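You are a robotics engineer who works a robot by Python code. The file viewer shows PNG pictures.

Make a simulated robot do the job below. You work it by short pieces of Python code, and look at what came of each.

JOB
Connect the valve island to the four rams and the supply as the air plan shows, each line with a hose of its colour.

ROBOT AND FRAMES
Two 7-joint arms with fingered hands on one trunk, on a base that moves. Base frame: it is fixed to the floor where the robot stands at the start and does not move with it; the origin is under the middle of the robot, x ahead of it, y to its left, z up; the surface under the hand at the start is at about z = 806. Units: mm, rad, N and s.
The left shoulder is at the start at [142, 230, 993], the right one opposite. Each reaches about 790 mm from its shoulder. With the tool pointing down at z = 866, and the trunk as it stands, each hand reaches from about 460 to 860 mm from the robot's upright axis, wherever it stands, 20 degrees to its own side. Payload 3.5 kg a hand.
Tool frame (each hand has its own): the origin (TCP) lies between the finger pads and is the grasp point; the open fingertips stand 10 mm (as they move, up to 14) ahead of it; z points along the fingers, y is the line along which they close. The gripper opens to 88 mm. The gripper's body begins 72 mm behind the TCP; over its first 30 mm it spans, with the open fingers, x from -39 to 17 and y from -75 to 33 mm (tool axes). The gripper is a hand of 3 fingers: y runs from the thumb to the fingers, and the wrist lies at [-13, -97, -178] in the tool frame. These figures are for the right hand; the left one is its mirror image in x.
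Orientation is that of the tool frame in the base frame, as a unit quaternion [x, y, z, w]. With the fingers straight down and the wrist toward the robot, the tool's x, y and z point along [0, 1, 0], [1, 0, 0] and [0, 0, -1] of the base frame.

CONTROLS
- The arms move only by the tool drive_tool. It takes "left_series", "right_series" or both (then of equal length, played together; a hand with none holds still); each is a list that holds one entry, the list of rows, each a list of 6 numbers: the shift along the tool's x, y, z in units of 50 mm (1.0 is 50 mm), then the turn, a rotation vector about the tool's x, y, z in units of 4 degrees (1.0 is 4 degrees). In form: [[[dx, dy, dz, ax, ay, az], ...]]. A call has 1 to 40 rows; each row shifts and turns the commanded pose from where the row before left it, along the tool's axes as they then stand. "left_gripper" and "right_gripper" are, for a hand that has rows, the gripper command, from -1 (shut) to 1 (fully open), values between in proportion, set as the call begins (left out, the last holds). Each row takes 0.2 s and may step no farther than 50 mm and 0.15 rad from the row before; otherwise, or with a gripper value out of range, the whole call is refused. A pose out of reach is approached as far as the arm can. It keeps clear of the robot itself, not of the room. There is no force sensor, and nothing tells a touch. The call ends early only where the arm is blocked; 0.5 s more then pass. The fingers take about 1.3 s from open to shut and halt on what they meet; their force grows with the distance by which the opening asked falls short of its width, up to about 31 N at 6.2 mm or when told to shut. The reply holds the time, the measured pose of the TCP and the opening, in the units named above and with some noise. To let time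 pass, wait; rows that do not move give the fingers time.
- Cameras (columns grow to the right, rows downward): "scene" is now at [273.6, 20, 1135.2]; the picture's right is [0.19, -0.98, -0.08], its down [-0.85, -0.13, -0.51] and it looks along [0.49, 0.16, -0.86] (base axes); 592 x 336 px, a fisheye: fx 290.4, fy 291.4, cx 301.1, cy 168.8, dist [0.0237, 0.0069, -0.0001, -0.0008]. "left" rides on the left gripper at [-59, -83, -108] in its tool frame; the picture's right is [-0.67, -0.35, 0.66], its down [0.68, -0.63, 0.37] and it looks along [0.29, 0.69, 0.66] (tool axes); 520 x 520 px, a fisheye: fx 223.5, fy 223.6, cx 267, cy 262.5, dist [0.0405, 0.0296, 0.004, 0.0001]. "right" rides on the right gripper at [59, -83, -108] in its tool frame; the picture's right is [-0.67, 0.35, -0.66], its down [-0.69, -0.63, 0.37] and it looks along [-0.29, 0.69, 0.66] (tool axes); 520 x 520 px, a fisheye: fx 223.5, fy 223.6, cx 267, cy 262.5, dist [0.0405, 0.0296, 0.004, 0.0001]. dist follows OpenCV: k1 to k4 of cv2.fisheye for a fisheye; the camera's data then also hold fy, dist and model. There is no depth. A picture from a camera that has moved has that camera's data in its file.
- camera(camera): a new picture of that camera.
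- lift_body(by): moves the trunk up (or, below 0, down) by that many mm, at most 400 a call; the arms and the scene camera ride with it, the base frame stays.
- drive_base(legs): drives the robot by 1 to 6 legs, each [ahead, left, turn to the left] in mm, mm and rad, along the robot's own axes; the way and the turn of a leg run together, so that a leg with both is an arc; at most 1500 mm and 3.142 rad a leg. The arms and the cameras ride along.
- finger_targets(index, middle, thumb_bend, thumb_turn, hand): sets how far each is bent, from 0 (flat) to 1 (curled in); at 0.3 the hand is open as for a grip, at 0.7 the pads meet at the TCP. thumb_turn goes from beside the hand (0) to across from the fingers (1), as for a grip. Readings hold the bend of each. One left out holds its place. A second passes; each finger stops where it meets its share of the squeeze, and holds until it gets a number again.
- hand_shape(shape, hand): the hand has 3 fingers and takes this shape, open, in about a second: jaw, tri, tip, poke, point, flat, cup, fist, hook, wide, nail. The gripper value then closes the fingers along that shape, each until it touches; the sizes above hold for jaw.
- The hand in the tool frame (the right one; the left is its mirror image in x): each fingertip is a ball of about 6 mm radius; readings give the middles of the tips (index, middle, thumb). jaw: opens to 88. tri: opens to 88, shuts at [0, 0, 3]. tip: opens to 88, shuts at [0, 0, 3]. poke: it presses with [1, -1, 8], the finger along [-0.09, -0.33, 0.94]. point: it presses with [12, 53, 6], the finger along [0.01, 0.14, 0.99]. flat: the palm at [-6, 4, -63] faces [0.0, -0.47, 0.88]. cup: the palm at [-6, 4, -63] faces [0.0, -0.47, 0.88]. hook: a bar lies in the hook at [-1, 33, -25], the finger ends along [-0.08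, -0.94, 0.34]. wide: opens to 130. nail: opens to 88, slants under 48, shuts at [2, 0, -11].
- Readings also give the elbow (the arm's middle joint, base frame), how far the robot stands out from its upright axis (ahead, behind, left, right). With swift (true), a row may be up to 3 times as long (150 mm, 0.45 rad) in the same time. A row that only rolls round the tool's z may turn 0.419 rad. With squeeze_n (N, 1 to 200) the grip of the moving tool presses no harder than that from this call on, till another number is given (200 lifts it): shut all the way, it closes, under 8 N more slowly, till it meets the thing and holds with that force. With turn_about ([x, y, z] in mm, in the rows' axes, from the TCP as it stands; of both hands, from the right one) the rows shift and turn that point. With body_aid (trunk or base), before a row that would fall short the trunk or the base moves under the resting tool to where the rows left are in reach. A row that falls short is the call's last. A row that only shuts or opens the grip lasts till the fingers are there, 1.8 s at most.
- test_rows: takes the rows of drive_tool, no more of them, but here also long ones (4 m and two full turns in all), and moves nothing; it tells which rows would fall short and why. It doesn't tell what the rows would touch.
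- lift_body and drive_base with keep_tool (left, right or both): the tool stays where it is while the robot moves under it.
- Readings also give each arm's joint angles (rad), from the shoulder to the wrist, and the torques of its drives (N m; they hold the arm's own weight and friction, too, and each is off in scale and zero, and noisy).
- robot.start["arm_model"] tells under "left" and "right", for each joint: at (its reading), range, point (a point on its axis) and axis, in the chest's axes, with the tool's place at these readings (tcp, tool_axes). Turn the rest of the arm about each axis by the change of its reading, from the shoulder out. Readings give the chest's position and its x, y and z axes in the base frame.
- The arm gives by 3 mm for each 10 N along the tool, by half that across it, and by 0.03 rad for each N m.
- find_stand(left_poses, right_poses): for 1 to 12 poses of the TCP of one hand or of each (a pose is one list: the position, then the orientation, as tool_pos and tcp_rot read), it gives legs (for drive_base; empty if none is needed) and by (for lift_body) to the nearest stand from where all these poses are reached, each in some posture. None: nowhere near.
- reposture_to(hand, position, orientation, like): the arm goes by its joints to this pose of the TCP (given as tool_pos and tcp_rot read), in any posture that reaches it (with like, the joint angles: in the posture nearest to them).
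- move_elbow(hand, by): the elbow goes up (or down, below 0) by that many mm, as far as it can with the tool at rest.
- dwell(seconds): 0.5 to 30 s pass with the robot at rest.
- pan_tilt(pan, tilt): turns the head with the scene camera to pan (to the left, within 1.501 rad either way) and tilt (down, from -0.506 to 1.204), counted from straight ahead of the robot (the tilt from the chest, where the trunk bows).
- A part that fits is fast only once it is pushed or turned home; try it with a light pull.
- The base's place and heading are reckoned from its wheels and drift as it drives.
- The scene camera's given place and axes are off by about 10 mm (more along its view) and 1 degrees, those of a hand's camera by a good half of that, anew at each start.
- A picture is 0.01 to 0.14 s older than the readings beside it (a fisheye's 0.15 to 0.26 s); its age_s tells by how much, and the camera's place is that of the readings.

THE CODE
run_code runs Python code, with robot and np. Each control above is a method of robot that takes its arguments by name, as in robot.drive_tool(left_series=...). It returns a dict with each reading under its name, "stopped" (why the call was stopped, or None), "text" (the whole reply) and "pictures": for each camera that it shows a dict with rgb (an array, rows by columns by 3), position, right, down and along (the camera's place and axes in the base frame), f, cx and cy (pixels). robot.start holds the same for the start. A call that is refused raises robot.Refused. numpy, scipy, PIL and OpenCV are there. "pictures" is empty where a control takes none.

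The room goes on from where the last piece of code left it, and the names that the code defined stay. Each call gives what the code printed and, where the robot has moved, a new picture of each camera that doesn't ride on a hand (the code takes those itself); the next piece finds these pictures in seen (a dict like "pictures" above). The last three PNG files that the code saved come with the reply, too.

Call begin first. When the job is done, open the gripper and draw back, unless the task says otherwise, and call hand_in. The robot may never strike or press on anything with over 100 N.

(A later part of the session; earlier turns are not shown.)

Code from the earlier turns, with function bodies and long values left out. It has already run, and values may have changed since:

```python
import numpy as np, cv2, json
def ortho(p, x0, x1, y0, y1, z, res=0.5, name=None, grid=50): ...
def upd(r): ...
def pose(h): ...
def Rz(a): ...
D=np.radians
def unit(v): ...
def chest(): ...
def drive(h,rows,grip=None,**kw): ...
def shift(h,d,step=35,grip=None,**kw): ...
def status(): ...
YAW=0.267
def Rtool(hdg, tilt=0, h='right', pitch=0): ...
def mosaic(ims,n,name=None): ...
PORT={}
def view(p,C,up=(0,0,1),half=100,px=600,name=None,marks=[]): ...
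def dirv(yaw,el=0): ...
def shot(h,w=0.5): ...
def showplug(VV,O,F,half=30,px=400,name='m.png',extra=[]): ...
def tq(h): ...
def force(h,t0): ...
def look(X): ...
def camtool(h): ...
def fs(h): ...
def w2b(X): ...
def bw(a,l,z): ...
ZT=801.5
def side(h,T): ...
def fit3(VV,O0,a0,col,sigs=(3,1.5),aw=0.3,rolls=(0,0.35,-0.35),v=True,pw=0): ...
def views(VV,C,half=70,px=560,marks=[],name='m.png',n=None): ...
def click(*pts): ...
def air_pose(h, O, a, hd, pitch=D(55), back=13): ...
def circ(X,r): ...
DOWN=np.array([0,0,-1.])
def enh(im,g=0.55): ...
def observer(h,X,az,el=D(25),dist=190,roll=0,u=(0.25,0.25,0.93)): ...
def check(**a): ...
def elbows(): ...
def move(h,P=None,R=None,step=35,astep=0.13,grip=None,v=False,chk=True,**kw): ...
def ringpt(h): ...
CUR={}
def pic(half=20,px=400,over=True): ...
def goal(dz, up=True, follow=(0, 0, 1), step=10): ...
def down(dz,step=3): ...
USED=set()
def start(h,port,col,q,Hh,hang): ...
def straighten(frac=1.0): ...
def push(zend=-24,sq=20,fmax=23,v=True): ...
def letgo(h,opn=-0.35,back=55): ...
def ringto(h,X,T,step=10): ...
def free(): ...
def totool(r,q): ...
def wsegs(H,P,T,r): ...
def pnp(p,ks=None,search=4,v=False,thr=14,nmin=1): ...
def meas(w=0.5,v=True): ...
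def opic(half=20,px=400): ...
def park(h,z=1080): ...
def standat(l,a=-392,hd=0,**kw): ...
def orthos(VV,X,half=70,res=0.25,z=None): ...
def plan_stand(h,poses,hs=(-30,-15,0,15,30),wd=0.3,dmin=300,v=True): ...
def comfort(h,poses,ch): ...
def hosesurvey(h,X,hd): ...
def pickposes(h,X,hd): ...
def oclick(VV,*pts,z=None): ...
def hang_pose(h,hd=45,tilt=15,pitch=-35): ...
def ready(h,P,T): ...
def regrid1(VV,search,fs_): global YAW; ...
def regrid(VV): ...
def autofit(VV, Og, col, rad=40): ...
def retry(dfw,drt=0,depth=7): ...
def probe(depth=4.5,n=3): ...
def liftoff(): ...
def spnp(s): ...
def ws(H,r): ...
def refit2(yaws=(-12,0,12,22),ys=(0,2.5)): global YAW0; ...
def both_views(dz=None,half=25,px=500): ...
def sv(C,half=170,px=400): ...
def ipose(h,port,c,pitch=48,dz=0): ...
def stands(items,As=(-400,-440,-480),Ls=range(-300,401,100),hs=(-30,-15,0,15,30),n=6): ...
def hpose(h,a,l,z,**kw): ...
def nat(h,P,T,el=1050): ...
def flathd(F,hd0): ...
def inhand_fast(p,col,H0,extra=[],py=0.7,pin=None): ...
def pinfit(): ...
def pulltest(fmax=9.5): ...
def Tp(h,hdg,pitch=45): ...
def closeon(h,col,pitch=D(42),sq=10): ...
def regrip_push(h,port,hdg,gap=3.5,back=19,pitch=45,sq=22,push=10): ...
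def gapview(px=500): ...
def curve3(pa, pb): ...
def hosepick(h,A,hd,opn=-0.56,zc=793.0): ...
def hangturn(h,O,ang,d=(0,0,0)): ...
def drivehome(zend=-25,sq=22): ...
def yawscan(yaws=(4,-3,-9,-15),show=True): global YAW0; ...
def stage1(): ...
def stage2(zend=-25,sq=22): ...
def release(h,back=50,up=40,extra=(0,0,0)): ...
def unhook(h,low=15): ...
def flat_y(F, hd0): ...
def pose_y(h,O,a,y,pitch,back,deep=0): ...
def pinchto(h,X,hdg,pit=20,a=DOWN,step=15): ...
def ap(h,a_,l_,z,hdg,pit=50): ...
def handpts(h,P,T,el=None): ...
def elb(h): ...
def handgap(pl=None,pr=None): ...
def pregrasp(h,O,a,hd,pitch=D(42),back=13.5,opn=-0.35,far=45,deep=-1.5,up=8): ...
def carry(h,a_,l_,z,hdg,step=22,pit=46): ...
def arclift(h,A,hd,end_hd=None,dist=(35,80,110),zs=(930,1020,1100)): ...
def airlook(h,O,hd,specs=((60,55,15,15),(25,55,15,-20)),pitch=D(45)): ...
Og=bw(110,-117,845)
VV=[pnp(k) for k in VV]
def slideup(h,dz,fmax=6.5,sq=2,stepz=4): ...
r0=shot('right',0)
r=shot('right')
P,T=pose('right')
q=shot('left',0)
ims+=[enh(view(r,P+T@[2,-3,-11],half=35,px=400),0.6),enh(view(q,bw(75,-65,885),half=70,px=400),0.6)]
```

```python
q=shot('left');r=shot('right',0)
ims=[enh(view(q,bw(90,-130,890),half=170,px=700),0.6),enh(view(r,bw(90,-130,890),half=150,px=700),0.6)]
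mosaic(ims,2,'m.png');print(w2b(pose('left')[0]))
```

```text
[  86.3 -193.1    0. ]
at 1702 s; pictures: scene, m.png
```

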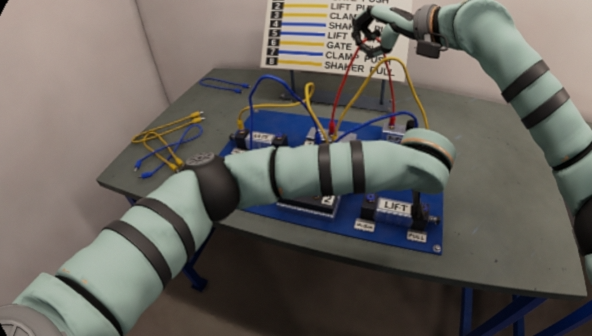

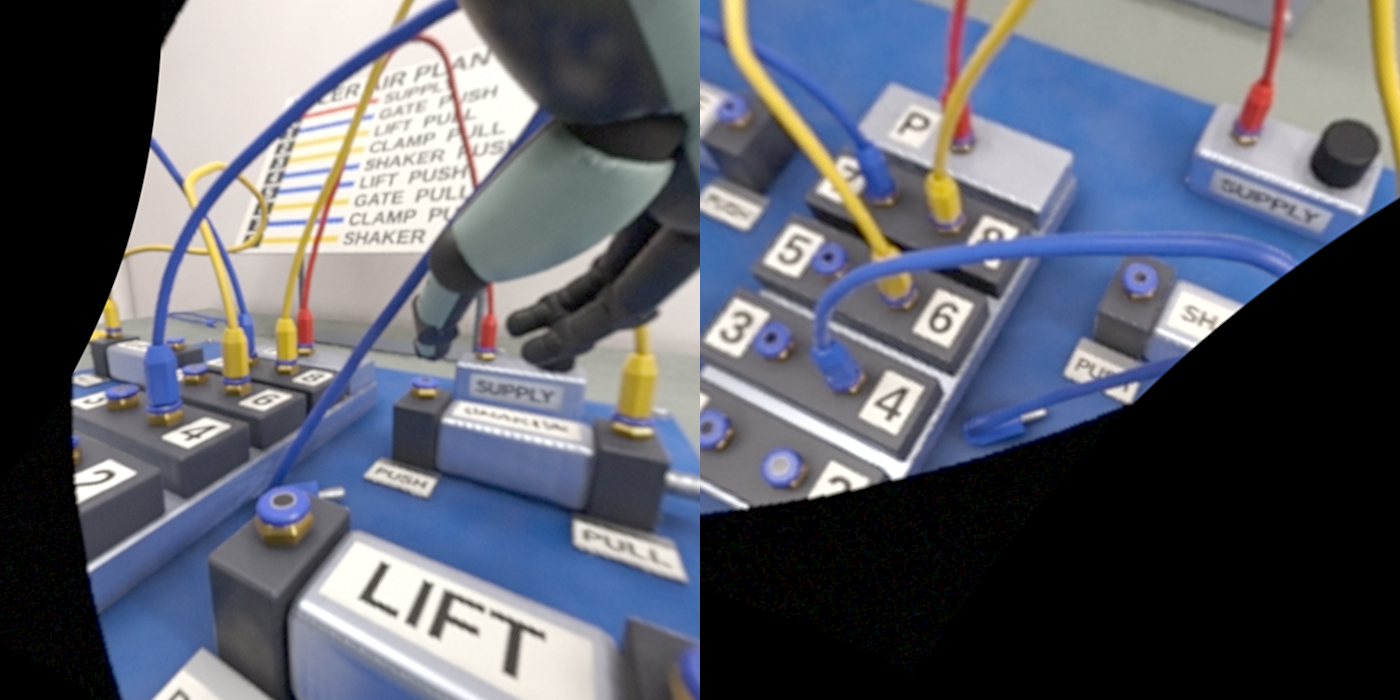

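```python
P,T=pose('left');move('left',P+110*dirv(YAW+np.pi)+[0,0,15],T,step=12)
move('left',bw(-50,-90,985),Tp('left',-80,50),step=25)
P,T=observer('right',bw(90,-150,920),YAW+D(45),D(25),290);print(w2b(P),P[2],handgap(pr=(P,T)))
move('right',bw(30,-220,1130),hang_pose('right',50),step=25)
ready('right',P,T)
q=pnp(shot('left',2));r=pnp(shot('right',0));VV=[q,r]
ims=views(VV,bw(90,-150,910),half=160,px=750,name=None);mosaic([enh(i,0.65) for i in ims],2,'m.png');status()
```

```text
[  55.2 -309.6    0. ] 1059.7369103817714 (163, np.int64(5), np.int64(2))
clock 1711.3; robot x, y, heading [-94.2, -304.8, 0.277]; chest position [-61.7, -295.7, 1102.9]; trunk travel left (down, up) [-183.0, 272.0]; stands out [617.0, 246.0, 519.0, 500.0]; 
left [362.1, -66.7, 984.3] [0.916, 0.209, 0.334, -0.073] w 32.5 q [1.155, 1.084, -0.712, 2.288, 1.342, -1.337, 0.169] el [71.2, 206.8, 1053.4]
right [521.8, -250.8, 1061.8] [0.282, 0.855, 0.378, 0.218] w 0.0 q [0.873, 0.848, -0.358, 2.049, 0.764, -0.813, 0.618] el [291.9, -636.9, 965.7]
at 1711 s; pictures: scene, m.png
```

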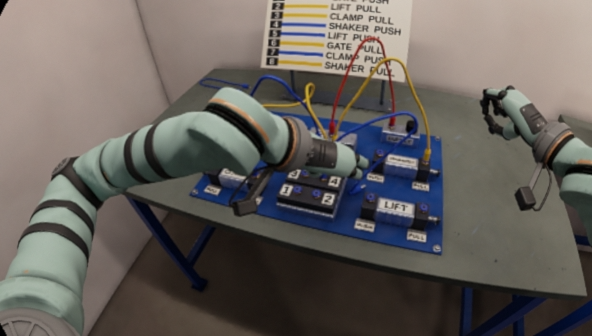

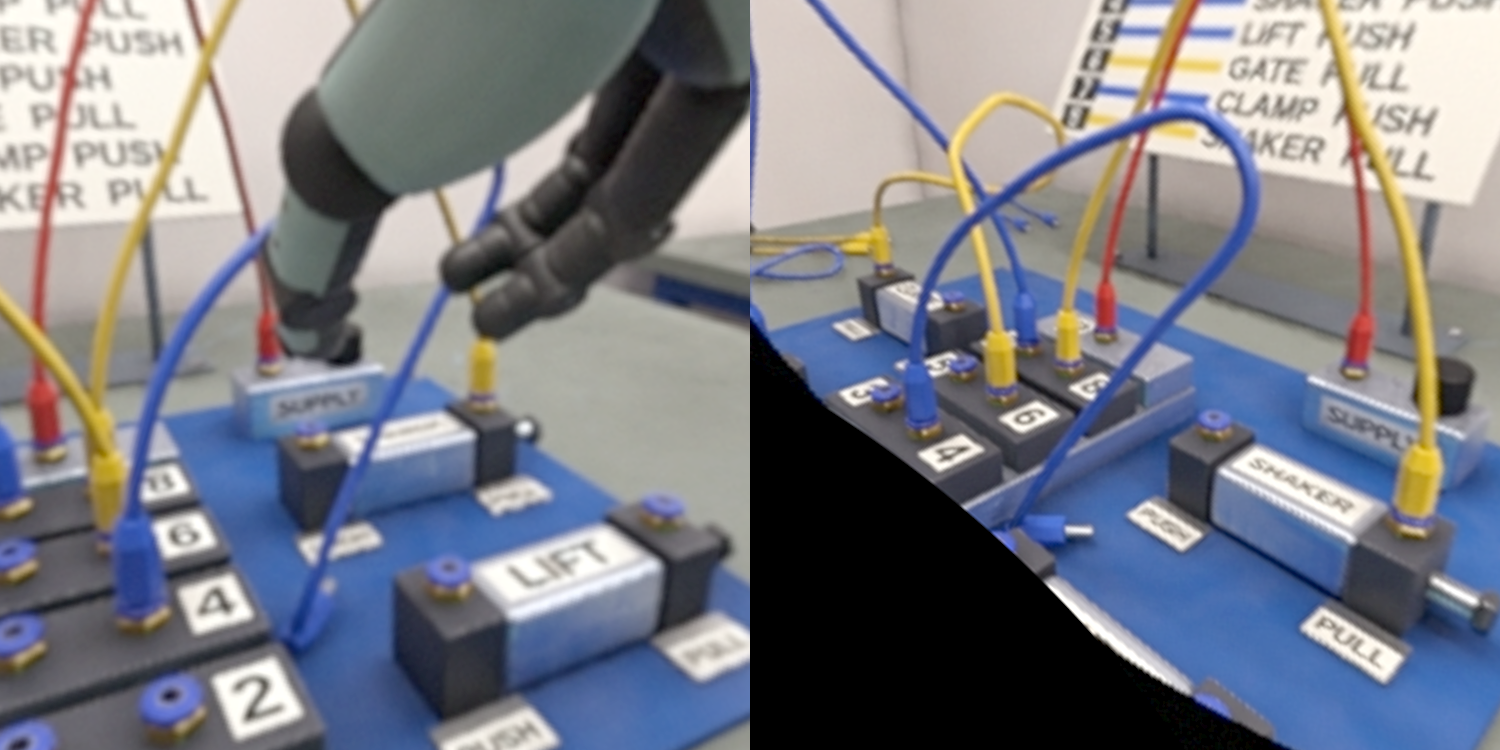

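```python
L=curve3([(302,632),(335,525),(375,430),(410,357),(440,295),(490,215)],[(1018,522),(1060,450),(1120,375),(1180,305),(1230,250),(1250,200),(1243,150)])
cl=np.r_[0,np.cumsum(np.linalg.norm(np.diff(L,axis=0),axis=1))];print(cl)
def along(L,s):
    cl=np.r_[0,np.cumsum(np.linalg.norm(np.diff(L,axis=0),axis=1))];f=lambda s:np.array([np.interp(s,cl,L[:,i]) for i in range(3)]);return f(s),unit(f(s-20)-f(s+20))
G,a=along(L,140);print(w2b(G),G[2],Rz(-YAW)@a)
for pit in (10,25,40):
  for hdg in (60,80,100,120,140):
    P1,T1=air_pose('right',G,a,YAW+D(hdg),D(pit),back=0);c,Q=comfort('right',[(P1,T1)],chest())
    cam_=P1+T1@camtool('right')[0];wr=P1+T1@[-13,-97,-178];kn=P1+T1@[0,48,-35]
    print(pit,hdg,'%.2f'%c,'cam',w2b(cam_)[:2],'%.0f'%cam_[2],'wrist',w2b(wr)[:2],'%.0f'%wr[2],'kn',w2b(kn)[:2],'%.0f'%kn[2])
```

```text
[  61. -101.] z 816 e 2.2
[  68. -121.] z 856 e 0.1
[  74. -142.] z 892 e 0.3
[  78. -161.] z 920 e 0.2
[  83. -177.] z 943 e 0.0
[  85. -202.] z 975 e 0.1
[  0.   44.7  87.3 120.6 149.7 189.4]
[  81.6 -171.8    0. ] 935.4176486991402 [-0.1  0.6 -0.8]
10 60 0.00 cam [ -72.9 -157.7] 917 wrist [-108.7 -185. ] 1012 kn [  83.4 -126.1] 976
10 80 0.00 cam [ -62.9 -201.5] 884 wrist [-107.4 -245.5] 969 kn [  61.3 -131. ] 976
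10 100 0.98 cam [ -29.  -241.5] 850 wrist [ -74.1 -305.2] 920 kn [  40.2 -143.7] 970
10 120 5.46 cam [  24.2 -265.3] 824 wrist [ -11.3 -346.7] 880 kn [  26.2 -162.4] 959
10 140 14.70 cam [  81.  -268.4] 813 wrist [  61.6 -361.1] 858 kn [  22.3 -181.5] 946
25 60 0.00 cam [ -74.2 -173. ] 946 wrist [ -89.3 -218.2] 1040 kn [  86.9 -132.9] 982
25 80 0.00 cam [ -65.5 -218.8] 912 wrist [ -85.1 -273.8] 999 kn [  65.4 -136.9] 983
25 100 0.43 cam [ -31.9 -261.2] 876 wrist [ -51.1 -327.6] 955 kn [  44.4 -148.7] 978
25 120 4.20 cam [  22.3 -287.2] 848 wrist [   9.3 -363.5] 919 kn [  30.  -166.4] 968
25 140 3.17 cam [  81.  -291.9] 835 wrist [  77.7 -374.3] 900 kn [  25.3 -184.8] 955
40 60 0.00 cam [ -68.9 -192.5] 972 wrist [ -62.5 -252.7] 1058 kn [  92.1 -140.1] 987
40 80 0.02 cam [ -59.9 -237.9] 938 wrist [ -53.3 -300.4] 1022 kn [  71.5 -142.6] 988
40 100 1.32 cam [ -26.2 -279.9] 902 wrist [ -18.3 -344.6] 985 kn [  50.7 -152.5] 984
40 120 1.30 cam [  27.8 -305.5] 875 wrist [  38.2 -371.7] 956 kn [  35.6 -168.6] 975
40 140 3.98 cam [  86.1 -309.8] 862 wrist [  99.3 -376.5] 942 kn [  29.5 -185.9] 964
at 1711 s; pictures: none, as the robot has not moved
```

```python
move('left',bw(-60,50,1000),Tp('left',-75,50))
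upd(robot.hand_shape(shape='tri',hand='right'))
P,T=air_pose('right',G,a,YAW+D(68),D(18),back=0)
print(handgap(pr=(P-110*T[:,2],T)),handgap(pr=(P,T)))
move('right',bw(-20,-270,1030),T,step=35,grip=-0.15)
move('right',P-70*T[:,2],T,step=25);move('right',P+2*T[:,2],T,step=12)
VV=[pnp(shot('left')),shot('right',0)]
ims=views(VV,G,half=50,px=500,name=None,marks=[circ(G,4)]);mosaic([enh(i,0.7) for i in ims],2,'m.png');status()
```

```text
(90, np.int64(5), np.int64(5)) (142, np.int64(5), np.int64(5))
clock 1719.8; robot x, y, heading [-94.2, -304.8, 0.277]; chest position [-61.7, -294.8, 1102.6]; trunk travel left (down, up) [-183.0, 272.0]; stands out [659.0, 246.0, 594.0, 357.0]; 
left [311.7, 68.3, 1000.6] [0.907, 0.247, 0.329, -0.092] w 32.5 q [0.794, 1.614, -0.417, 2.302, 1.585, -0.913, -0.22] el [-70.9, 248.9, 1128.4]
right [508.9, -108.8, 935.7] [0.232, 0.87, 0.147, 0.41] w 36.6 q [1.145, 0.463, -0.92, 1.735, 0.257, -1.236, 0.752] el [322.3, -494.8, 957.2]
at 1720 s; pictures: scene, m.png
```

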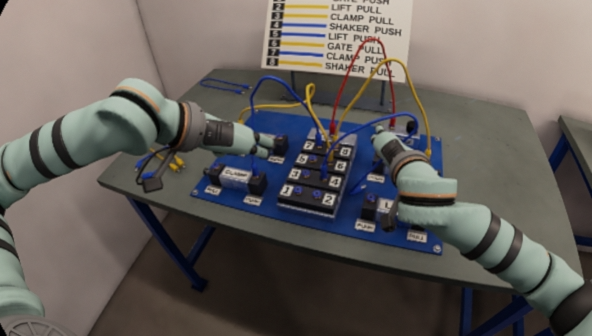

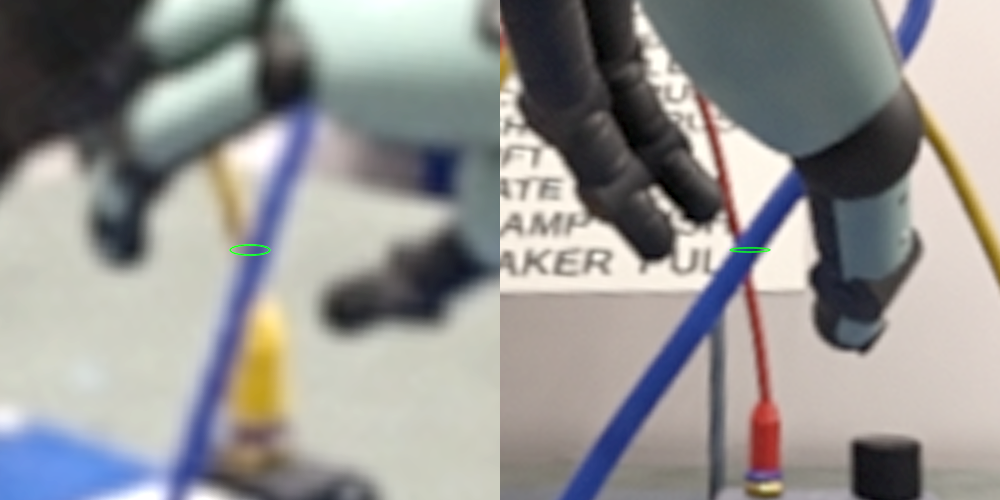

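```python
drive('right',[[0]*6],-1,squeeze_n=15);fs('right')
pinchto('right',bw(88,-175,1010),80,a=unit(a+1.2*DOWN))
pinchto('right',bw(100,-165,1065),100,a=unit(a+8*DOWN));fs('right')
upd(robot.dwell(seconds=5))
q=pnp(shot('left',0));r=pnp(shot('right',0));VV=[q,r]
ims=views(VV,bw(95,-130,960),half=140,px=600,name=None);mosaic([enh(i,0.65) for i in ims],2,'m.png');status()
```

```text
right w 0.3 [0.66, 0.69, 0.7, 1.0] [[8.3, 4.9, 3.8], [-7.2, 2.8, 6.4], [-0.1, -8.7, 3.9]]
right w 0.3 [0.67, 0.71, 0.7, 1.0] [[6.1, 5.2, 3.9], [-7.1, 0.8, 4.3], [0.4, -4.7, 4.1]]
clock 1730.5; robot x, y, heading [-94.2, -304.8, 0.277]; chest position [-62.6, -293.8, 1104.5]; trunk travel left (down, up) [-183.0, 272.0]; stands out [664.0, 246.0, 594.0, 415.0]; 
left [311.7, 68.2, 1000.5] [0.907, 0.247, 0.329, -0.092] w 32.5 q [0.791, 1.613, -0.417, 2.302, 1.581, -0.911, -0.22] el [-70.9, 248.9, 1128.4]
right [521.9, -97.3, 1065.9] [-0.164, 0.803, 0.154, 0.551] w 0.3 q [1.724, 0.869, -1.342, 1.693, 0.737, -0.421, -0.096] el [359.4, -541.6, 1150.2]
at 1731 s; pictures: scene, m.png
```

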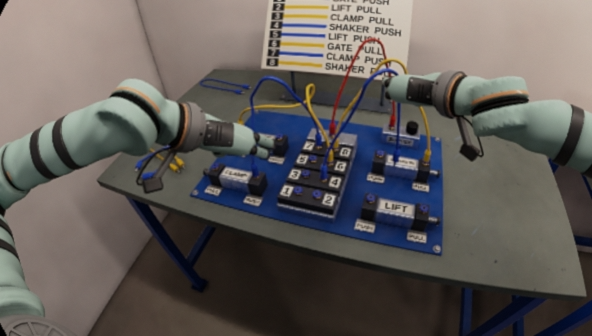

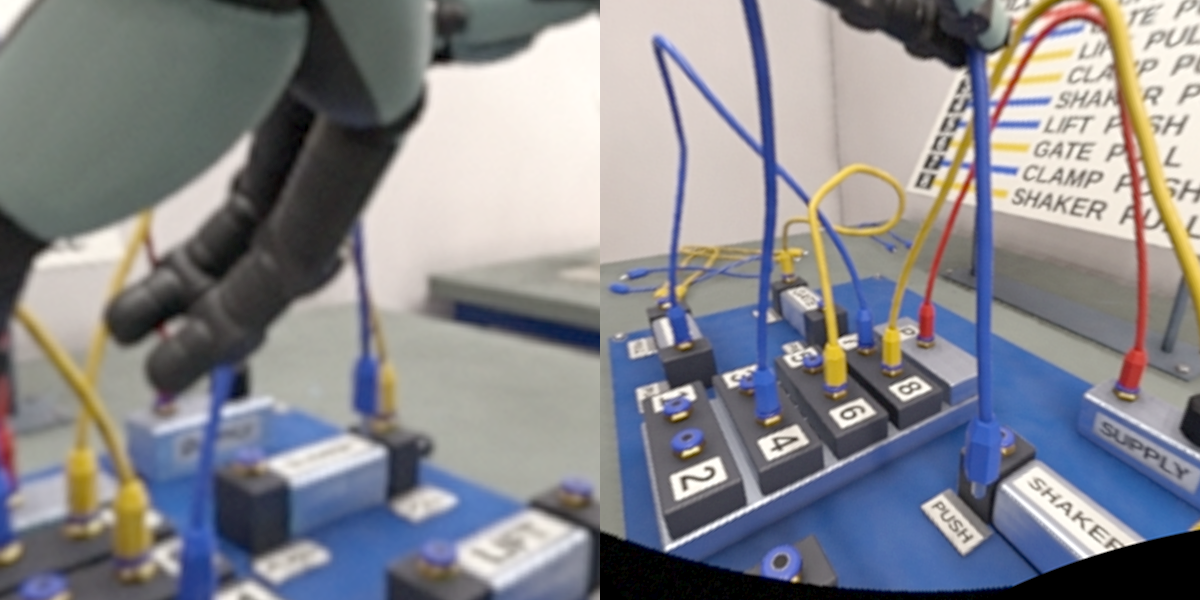

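```python
O=click((366,412),(980,480));print(w2b(O),O[2])
print(handgap(pl=(bw(-45,-130,945),Tp('left',-72))))
move('left',bw(-45,-130,945),Tp('left',-72),step=30)
VV=airlook('left',O,YAW+D(-78),specs=((75,30,10,-15),(70,35,5,10)),pitch=D(40));VV=[pnp(k) for k in VV]
O,F=fit3(VV+[r],O,DOWN,'bb',sigs=(2,1.2),aw=1.0);print(w2b(O),O[2]);hd=flathd(F,YAW+D(-72))
ims=[enh(i,0.7) for i in showplug(VV+[r],O,F,name=None,px=500,half=28)];mosaic(ims,3,'m.png');status()
```

```text
click [ 532.4 -114.4  889.8] [0.4 1.1]
[ 102.4 -183.     0. ] 889.8364306800707
(80, np.int64(5), np.int64(2))
fit3 [ 533.6 -113.3  891.3] a [0.01, 0.02, -1.0] score 29.6
[ 103.8 -182.3    0. ] 891.2663691221335
flat heading -83
clock 1737.0; robot x, y, heading [-94.2, -304.8, 0.277]; chest position [-60.0, -296.7, 1104.0]; trunk travel left (down, up) [-183.0, 272.0]; stands out [665.0, 246.0, 323.0, 417.0]; 
left [495.4, -187.2, 910.3] [0.858, 0.289, 0.402, -0.137] w 32.5 q [1.23, 0.384, -0.944, 1.702, 0.672, -1.466, 0.312] el [180.0, 47.6, 970.0]
right [523.3, -99.7, 1065.6] [-0.164, 0.804, 0.153, 0.551] w 0.3 q [1.726, 0.871, -1.342, 1.695, 0.738, -0.422, -0.096] el [356.3, -541.8, 1149.4]
at 1737 s; pictures: scene, m.png
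```

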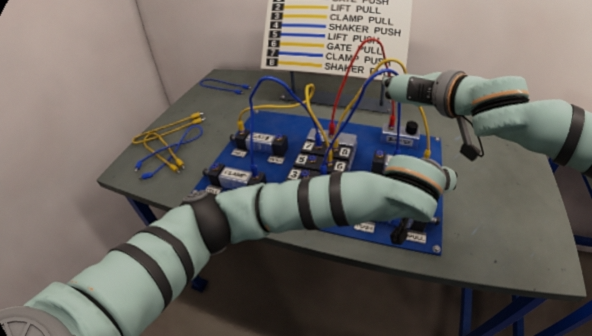

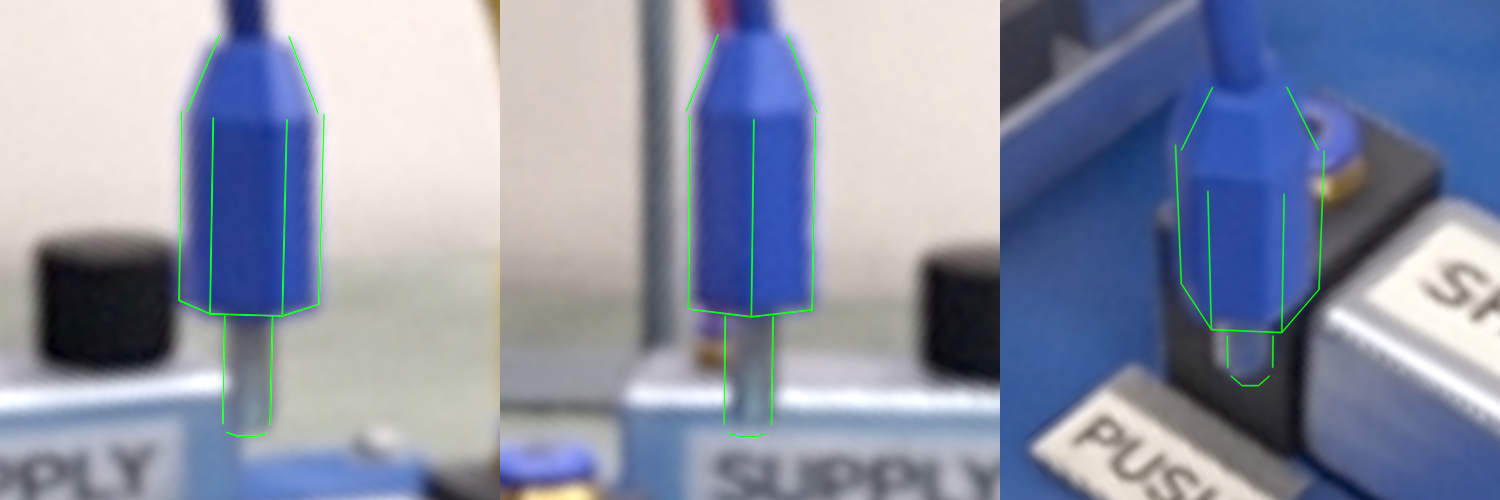

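```python
O,F=fit3(VV,O,DOWN,'bb',sigs=(1.2,),aw=1.0)
ims=[pregrasp('left',O,F[0],YAW+D(-83),pitch=D(38),back=14.5)]
Po,To=observer('right',PORT['SS']+[0,0,8],YAW+D(58),D(27),290);print(w2b(Po),Po[2],comfort('right',[(Po,To)],chest())[0],comfort('left',[ap('left',160,-146,860,-55)],chest())[0],handgap(ap('left',160,-146,880,-55),(Po,To)))
mosaic(ims,1,'m.png');status()
```

```text
fit3 [ 535.3 -113.3  891. ] a [0.03, 0.0, -1.0] score 36.4
hand gap [57, 45]
grasp err [-0.2 -0.1  0.4] n 2
[ 164.2 -305.3    0. ] 1011.2985119804671 1.5329324147637522 0.015040521611217921 (92, np.int64(5), np.int64(4))
clock 1741.3; robot x, y, heading [-94.2, -304.8, 0.277]; chest position [-59.8, -296.5, 1102.6]; trunk travel left (down, up) [-183.0, 272.0]; stands out [671.0, 246.0, 406.0, 416.0]; 
left [530.9, -116.8, 907.6] [0.874, 0.178, 0.445, -0.085] w 30.7 q [1.239, 0.648, -0.976, 1.63, 0.792, -0.894, -0.173] el [155.5, 114.5, 1002.9]
right [522.5, -98.6, 1065.6] [-0.164, 0.804, 0.153, 0.551] w 0.3 q [1.726, 0.871, -1.342, 1.695, 0.738, -0.422, -0.096] el [356.3, -541.8, 1149.4]
at 1741 s; pictures: scene, m.png
```

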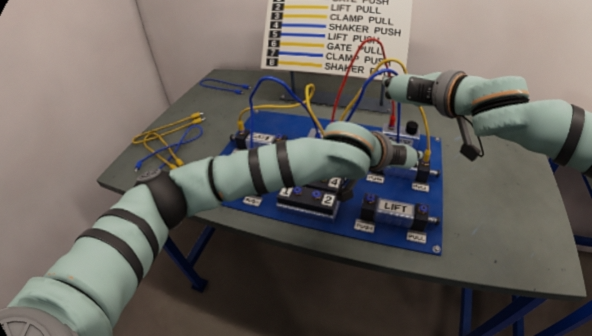

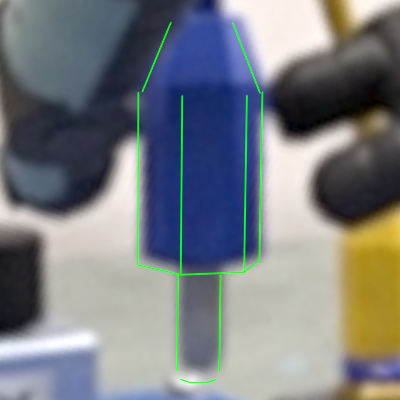

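```python
q,Hh=closeon('left','bb',pitch=D(38));YAW0=D(-4)
start('left','SS','bb',q,Hh,None)
def unpinch(h,dist=85,opn=0.45):
    drive(h,[[0]*6],opn);P,T=pose(h);b=-unit(T[:,2]*[1,1,0]);k='pl' if h=='left' else 'pr'
    print('gap',handgap(**{k:(P+40*b+[0,0,5],T)})[0],handgap(**{k:(P+dist*b+[0,0,15],T)})[0])
    move(h,P+40*b+[0,0,5],T,step=12);move(h,P+dist*b+[0,0,15],T,step=18)
unpinch('right')
r=shot('right',0);ims=[enh(view(r,bw(95,-130,1020),half=130,px=400),0.7)]
Po,To=observer('right',PORT['SS']+[0,0,8],YAW+D(48),D(30),285);print(w2b(Po),Po[2],comfort('right',[(Po,To)],chest())[0])
move('right',bw(20,-320,1090),Rtool(YAW+D(70),D(45),'right',D(-15)),step=45)
move('right',Po,To,step=40,grip=-1)
ims+=[sv(bw(110,-130,960),200)];fs('left')
mosaic(ims,2,'m.png');status()
```

```text
left w 10.3 [0.65, 0.65, 0.64, 1.0] [[-6.6, 11.5, 3.5], [7.5, 11.1, 2.6], [0.0, -14.4, 3.6]]
inhand along 11.1 up -3.6 y -0.1 pitch 46.2 yaw -0.5 roll 5 score 26.8 tip [-18.2  -0.7  23.5] w 9.0
gap 30 21
[ 144.6 -294.8    0. ] 1015.53505195507 0.13232387214998156
LOW ELBOW right [285.6, -488.3, 906.8]
left w 7.1 [0.66, 0.69, 0.66, 1.0] [[-7.2, 9.8, 3.8], [8.4, 8.1, 2.2], [0.2, -9.7, 2.0]]
clock 1754.5; robot x, y, heading [-94.2, -304.8, 0.277]; chest position [-60.7, -295.7, 1102.7]; trunk travel left (down, up) [-183.0, 272.0]; stands out [714.0, 246.0, 407.0, 340.0]; 
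left [532.0, -116.3, 907.2] [0.874, 0.178, 0.445, -0.085] w 7.1 q [1.239, 0.651, -0.974, 1.634, 0.794, -0.895, -0.171] el [156.5, 116.8, 995.9]
right [603.1, -210.2, 1017.7] [0.256, 0.879, 0.346, 0.205] w 0.0 q [0.939, 0.288, 0.012, 1.59, 1.059, -1.025, -0.223] el [285.6, -488.3, 906.8]
at 1754 s; pictures: scene, m.png
```

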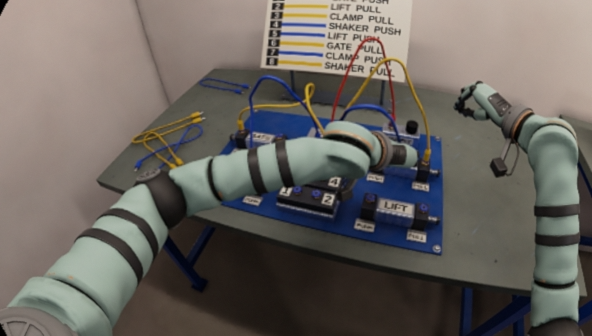

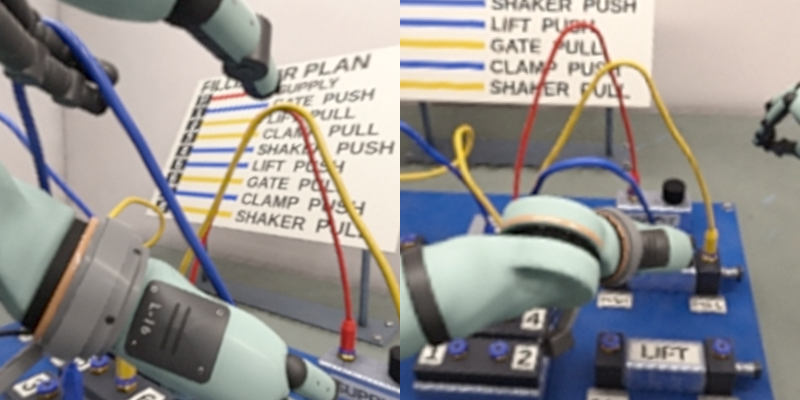

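```python
P0,T0=pose('left');move('left',P0+25*dirv(YAW+0.3),Rz(D(27))@T0,step=12,astep=0.09)
meas();CUR['obs']=True;meas(0);refit2(yaws=(-14,-3,8),ys=(0,));ims=both_views(30,45,400)
goal(18,step=12);meas();ims+=both_views(18,28,400)
mosaic(ims,4,'m.png');fs('left')
```

```text
LOW ELBOW right [285.6, -488.3, 906.8]
t1757 n2 along 8.3 up -0.5 pitch 72 yaw -5 sc 25 | lean fw 28 rt -19 | tip fw -25.6 rt 17.6 z 25.0
t1757 n2 along 9.1 up -1.4 pitch 72 yaw -5 sc 32 | lean fw 28 rt -19 | tip fw -24.3 rt 17.6 z 24.8
along 9.2 up -1.5 y 1.0 pitch 72 yaw -5 sc 31.9
along 9.4 up -1.7 y 1.2 pitch 71 yaw -7 sc 31.4
along 7.7 up 0.0 y -0.4 pitch 74 yaw -2 sc 30.6
LOW ELBOW right [283.5, -486.3, 907.0]
t1759 n2 along 9.2 up -0.2 pitch 78 yaw -3 sc 51 | lean fw 5 rt -3 | tip fw 2.2 rt -1.0 z 19.0
left w 8.1 [0.66, 0.69, 0.66, 1.0] [[-7.4, 8.4, 4.1], [7.8, 7.9, 1.7], [0.5, -9.8, 2.3]]
at 1759 s; pictures: scene, m.png
```

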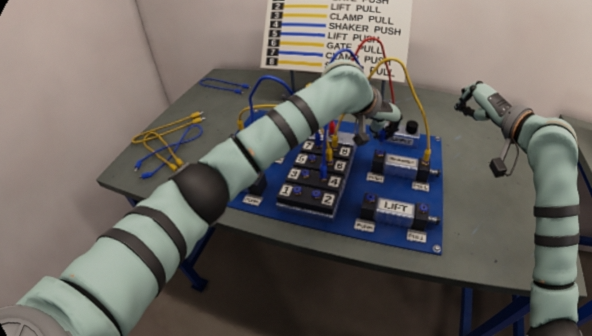

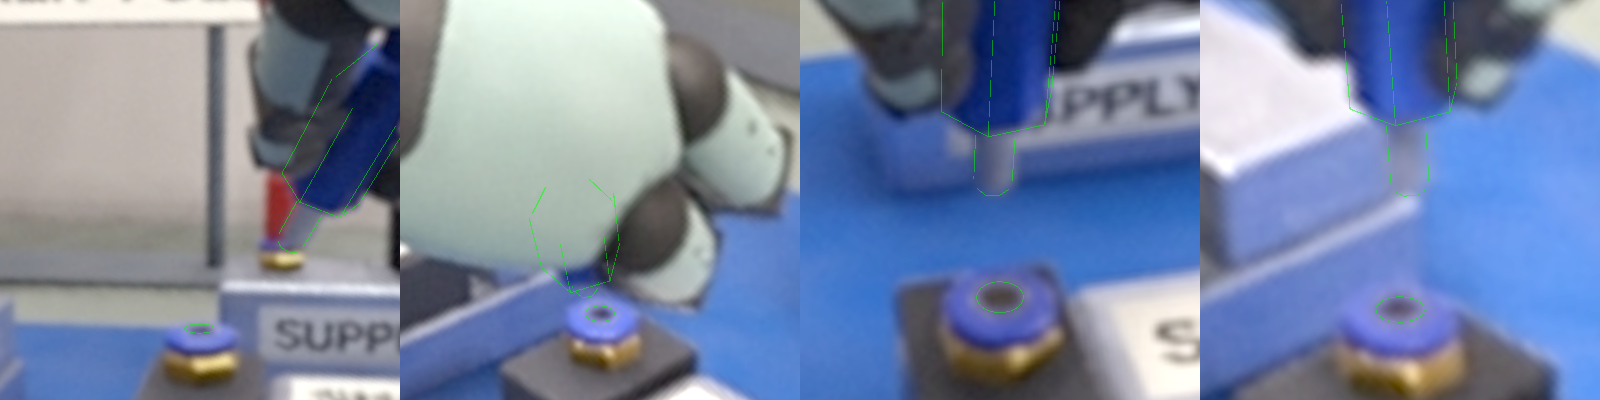

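```python
CUR['far']=False
goal(4);meas();ims=both_views(10,22,400)
_=probe(n=1);pinfit();ims+=both_views(10,22,400)
mosaic(ims,4,'m.png');status()
```

```text
LOW ELBOW right [283.5, -486.3, 907.0]
t1761 n1 along 8.4 up 0.2 pitch 76 yaw -2 sc 40 | lean fw -1 rt 1 | tip fw -1.6 rt 1.9 z 4.5
LOW ELBOW right [283.5, -486.3, 907.0]
t1762 n1 along 8.3 up 0.2 pitch 77 yaw -2 sc 41 | lean fw -0 rt 1 | tip fw 0.2 rt -0.1 z 3.7
t1764 n1 along 7.9 up 0.3 pitch 75 yaw -4 sc 40 | lean fw -2 rt 1 | tip fw -0.3 rt 0.3 z -0.5
probe: hand z -1.1 F [ 3.5 -1.7 -8. ]
pin: along 7.3 up 0.1 y 0.3 pitch 76 yaw -4 sc 40 | lean fw -2 rt 0 | face z 15.0
clock 1764.0; robot x, y, heading [-94.2, -304.8, 0.277]; chest position [-62.5, -296.2, 1103.8]; trunk travel left (down, up) [-183.0, 272.0]; stands out [744.0, 246.0, 336.0, 339.0]; 
left [578.3, -60.9, 884.8] [0.893, 0.436, 0.11, -0.026] w 6.2 q [1.36, 0.391, -0.611, 0.937, 1.321, -1.251, -0.094] el [199.6, 46.9, 1014.5]
right [601.8, -210.6, 1017.3] [0.26, 0.878, 0.345, 0.207] w 0.0 q [0.937, 0.283, 0.012, 1.595, 1.044, -1.026, -0.211] el [283.5, -486.3, 907.0]
at 1764 s; pictures: scene, m.png
```

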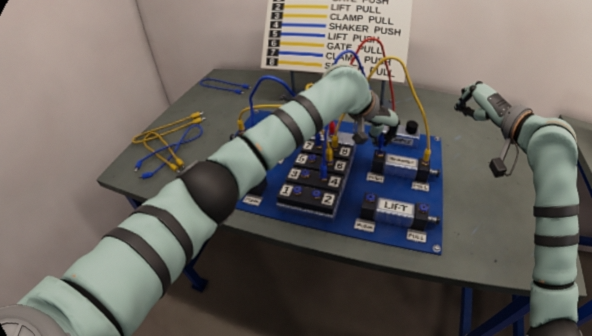

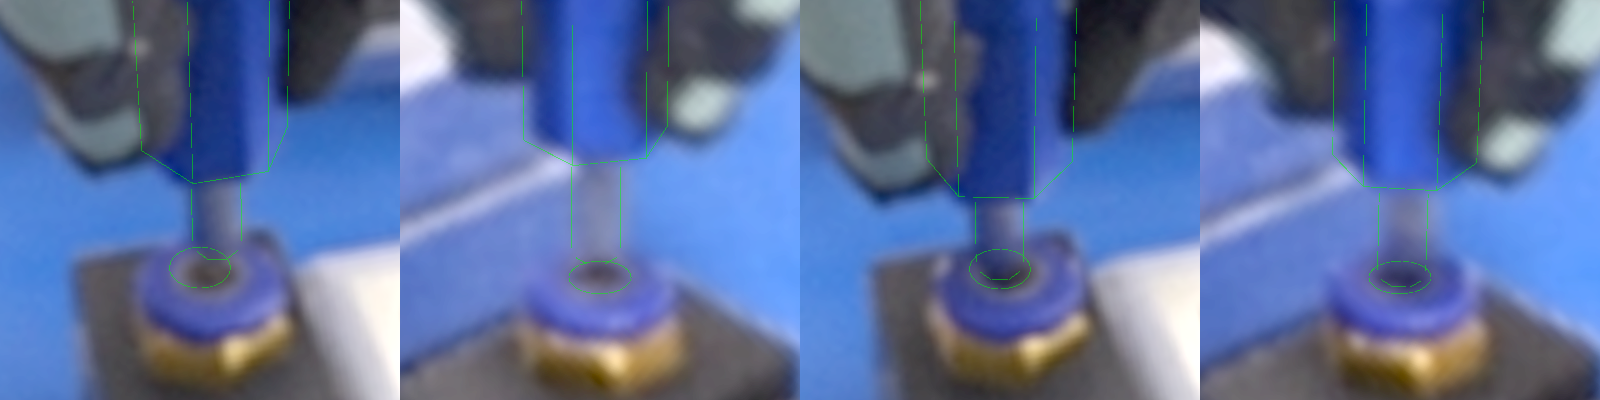

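```python
_=retry(-2.2,0.7,depth=5.5);pinfit();ims=both_views(10,22,400);mosaic(ims,2,'m.png')
```

```text
t1767 n1 along 7.7 up 0.6 pitch 75 yaw -2 sc 39 | lean fw -1 rt 2 | tip fw -1.9 rt 2.7 z -3.6
probe: hand z -4.6 F [ 0.9 -0.3 -3.8]
pin: along 8.5 up -0.4 y 0.4 pitch 81 yaw -3 sc 37 | lean fw 3 rt -3 | face z 10.6
at 1767 s; pictures: scene, m.png
```

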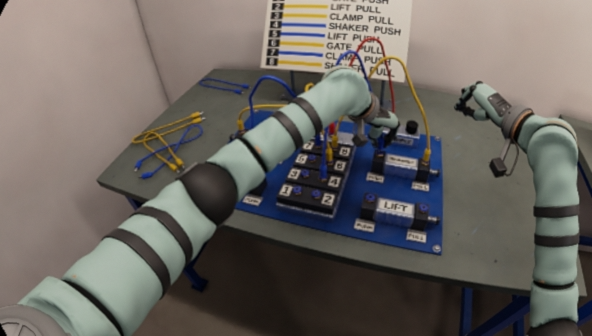

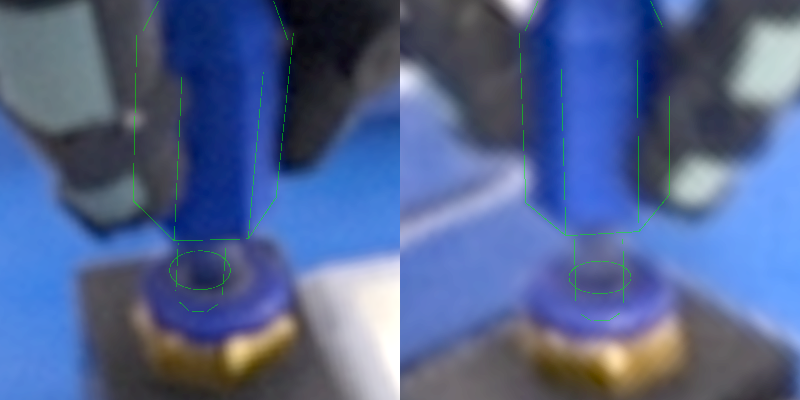

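```python
drive('left',[[0]*6],-1,squeeze_n=20)
ims,lean=stage1();ims=both_views(10,22,400)
ims+=stage2(-25,sq=200);mosaic(ims,4,'m.png')
```

```text
pin: along 7.8 up 0.6 y -0.3 pitch 80 yaw -3 sc 33 | lean fw 1 rt -2 | face z 6.7
hz -9.3 F [ 0.4 -0.5 -6.6]
home: z -17.0 F [  6.7  -5.3 -23.5]
left w 3.4 [0.65, 0.73, 0.67, 1.0] [[-9.7, 9.1, 4.2], [9.0, 1.1, 0.1], [3.8, -5.1, 0.1]]
at 1772 s; pictures: scene, m.png
```

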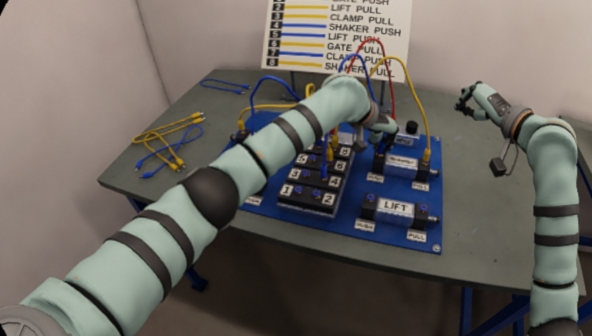

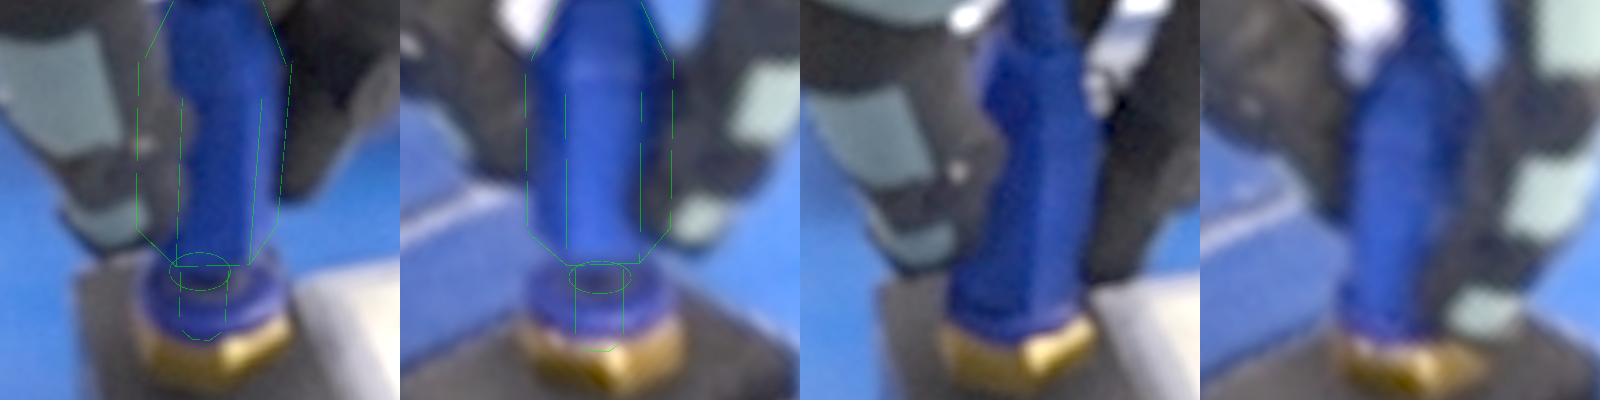

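```python
_=pulltest(10);ims=gapview(400);shift('left',[0,0,-3])
drive('left',[[0]*6],-0.2,squeeze_n=10);P,T=pose('left');sv_=side('left',T);print(Rz(-YAW)@sv_)
move('left',P+25*sv_+[0,0,8],T,step=8)
r=shot('right');ims+=[enh(view(r,bw(110,-110,980),half=150,px=400),0.7),sv(bw(110,-110,980),170)]
mosaic(ims,4,'m.png')
```

```text
pull z -16.6 Fz -10.7; pull z -16.5 Fz -7.4; pull z -15.3 Fz -5.1; pull z -14.9 Fz 1.4; pull z -14.5 Fz 4.3; pull z -14.1 Fz 8.5;pin: along 12.3 up 2.1 y -0.9 pitch 89 yaw -6 sc 46 | lean fw 4 rt -11 | face z -2.5
[-0.8 -0.6  0. ]
LOW ELBOW right [283.9, -488.5, 904.4]
at 1780 s; pictures: scene, m.png
```

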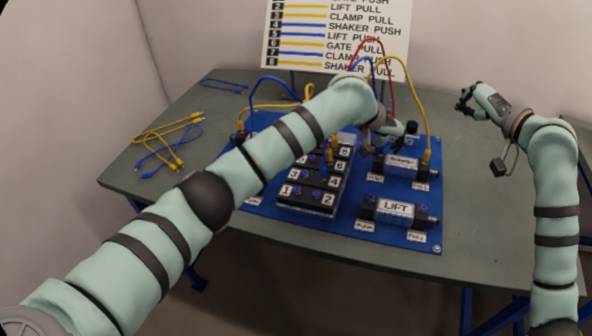

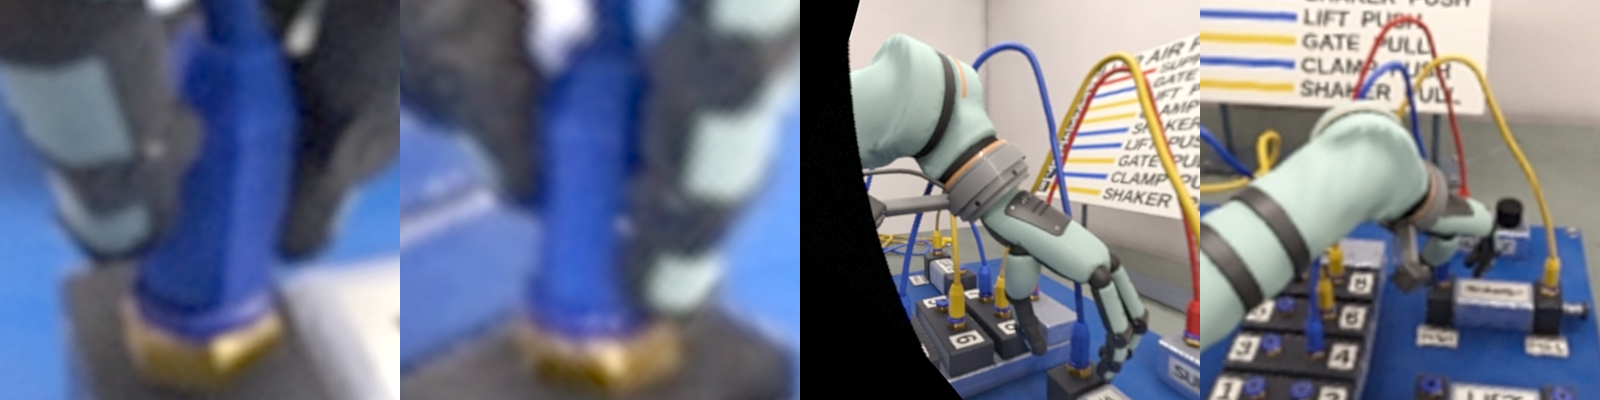

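```python
USED.add('SS')
P,T=pose('left');move('left',P+50*sv_+[0,0,15]+20*dirv(YAW+np.pi),T,step=15)
move('left',bw(10,-190,960),Tp('left',-65,60),step=25)
r=pnp(shot('right'));ims=[enh(view(r,PORT[k]+[0,0,10],half=22,px=400),0.6) for k in('SS','4','SL')]
ims+=[enh(view(r,bw(110,-110,980),half=170,px=400),0.7)]
mosaic(ims,4,'m.png');status()
```

```text
LOW ELBOW right [285.0, -487.4, 906.9]
LOW ELBOW right [285.0, -487.4, 906.9]
clock 1783.8; robot x, y, heading [-94.2, -304.8, 0.277]; chest position [-60.5, -294.2, 1103.3]; trunk travel left (down, up) [-183.0, 272.0]; stands out [713.0, 246.0, 377.0, 339.0]; 
left [447.6, -146.9, 960.8] [0.906, 0.335, 0.242, -0.091] w 35.3 q [1.293, 0.565, -0.77, 1.855, 1.246, -1.695, 0.485] el [178.2, 94.1, 1011.6]
right [602.7, -209.9, 1015.9] [0.259, 0.878, 0.345, 0.206] w 0.0 q [0.935, 0.283, 0.012, 1.597, 1.042, -1.026, -0.211] el [285.0, -487.4, 906.9]
at 1784 s; pictures: scene, m.png
```

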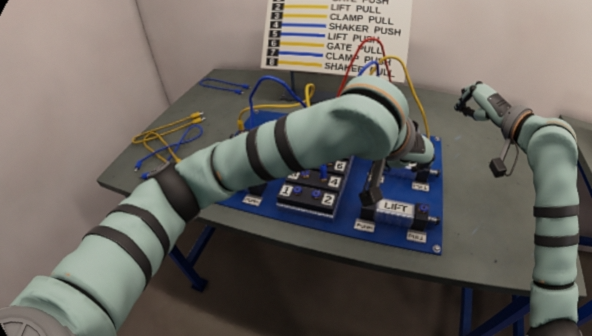

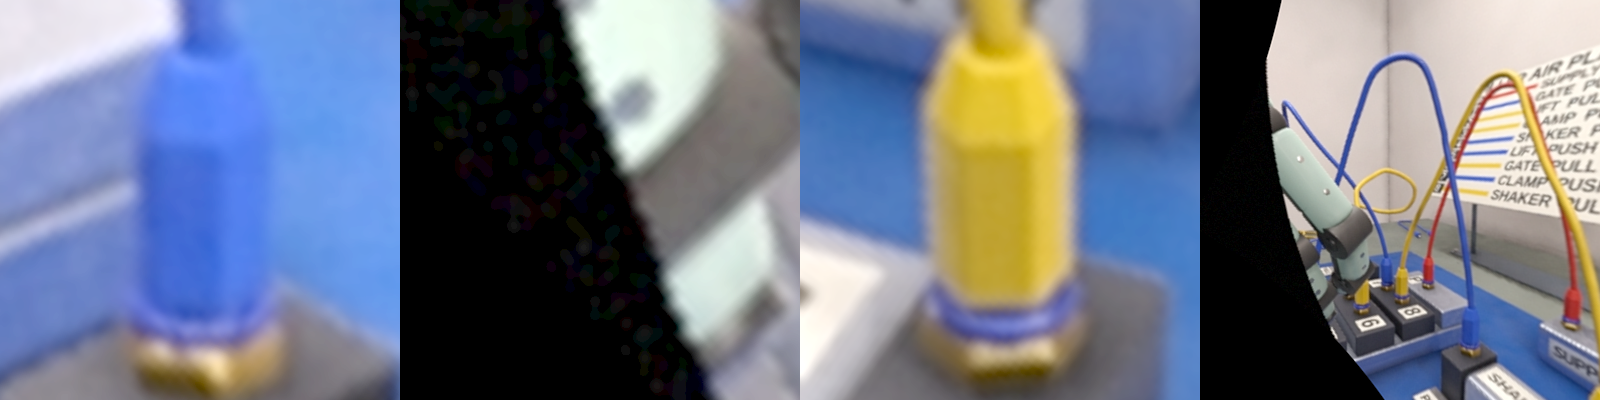

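```python
P,T=pose('right');move('right',bw(20,-380,1120),Rtool(YAW+D(30),D(10),'right',D(-20)))
move('left',bw(-70,-100,1020),Tp('left',-70,60));move('left',bw(-80,50,1150),Tp('left',-50,75))
move('right',bw(-70,-420,1160),Rtool(YAW+D(30),D(10),'right',D(-20)))
standat(200,a=-540,hd=0)
look(bw(120,300,850))
ready('left',bw(120,470,990),Rtool(YAW+D(0),0,'left',D(-10)));q=shot('left')
ims=[enh(ortho(q,180,600,330,750,ZT+3,0.6),0.8)];mosaic(ims,1,'m.png');status()
```

```text
base [-188.2, 82.9, 0.276] want [-189.47, 81.32, 0.27]
clock 1797.7; robot x, y, heading [-188.1, 82.7, 0.276]; chest position [-157.5, 90.5, 1103.5]; trunk travel left (down, up) [-183.0, 271.0]; stands out [708.0, 245.0, 514.0, 535.0]; 
left [374.2, 518.1, 990.3] [0.602, 0.794, 0.069, 0.053] w 35.3 q [1.18, 1.028, -0.571, 1.625, 1.299, -1.553, 1.145] el [-8.7, 586.0, 1051.9]
right [332.2, -7.1, 1160.4] [0.357, 0.914, 0.192, -0.014] w 0.0 q [1.052, 1.026, 0.183, 2.065, 2.108, -2.012, 1.107] el [210.0, -281.6, 1043.3]
at 1798 s; pictures: scene, m.png
```

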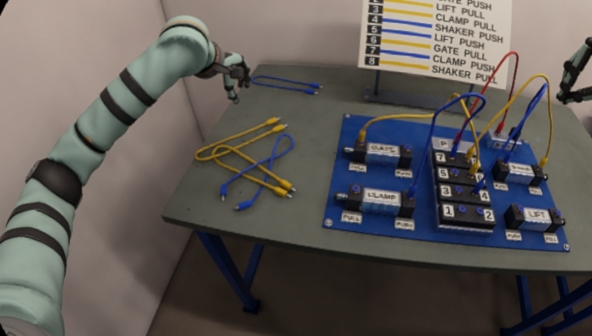

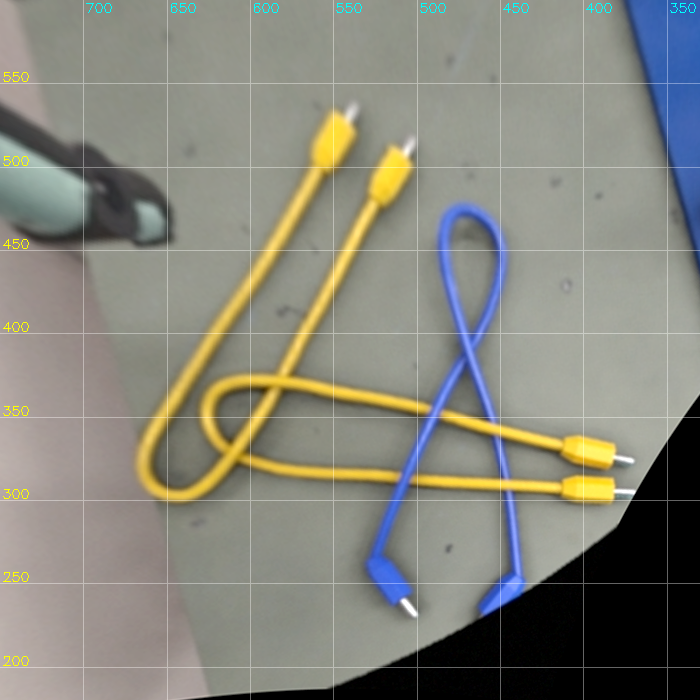

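```python
A=np.array([473,472,ZT+5]);hd=D(5)
C=stands([('left',pickposes('left',A,hd)+[(np.array([560,470,950.]),Rtool(hd,D(4),'left',D(-10)))])],As=(-420,-480,-540),Ls=(100,200,300),hs=(-15,0,15),n=4)
_,a_,l_,hd_,_=C[0];standat(l_,a=a_,hd=hd_)
VV=hosesurvey('left',A,hd)
orthos(VV,A+[-20,0,0],half=50,res=0.18);status()
```

```text
(0.0, -420, 200, 0, [0])
(np.float64(0.0017971755620872479), -420, 100, 0, [0.0])
(np.float64(0.008623944191393812), -420, 300, 0, [0.01])
(0.045, -420, 100, -15, [0])
base [-74.2, 114.6, 0.27] want [-73.91, 113.66, 0.27]
clock 1804.4; robot x, y, heading [-74.4, 114.5, 0.27]; chest position [-44.4, 121.8, 1103.7]; trunk travel left (down, up) [-183.0, 271.0]; stands out [717.0, 264.0, 487.0, 535.0]; 
left [513.4, 475.8, 857.1] [0.666, 0.696, -0.11, 0.247] w 35.3 q [0.915, 0.815, -0.501, 1.361, 1.538, -0.929, 0.536] el [94.0, 586.4, 962.5]
right [445.8, 23.1, 1160.1] [0.357, 0.914, 0.194, -0.013] w 0.0 q [1.052, 1.026, 0.185, 2.065, 2.108, -2.012, 1.107] el [324.0, -252.1, 1042.0]
at 1804 s; pictures: scene, m.png
```

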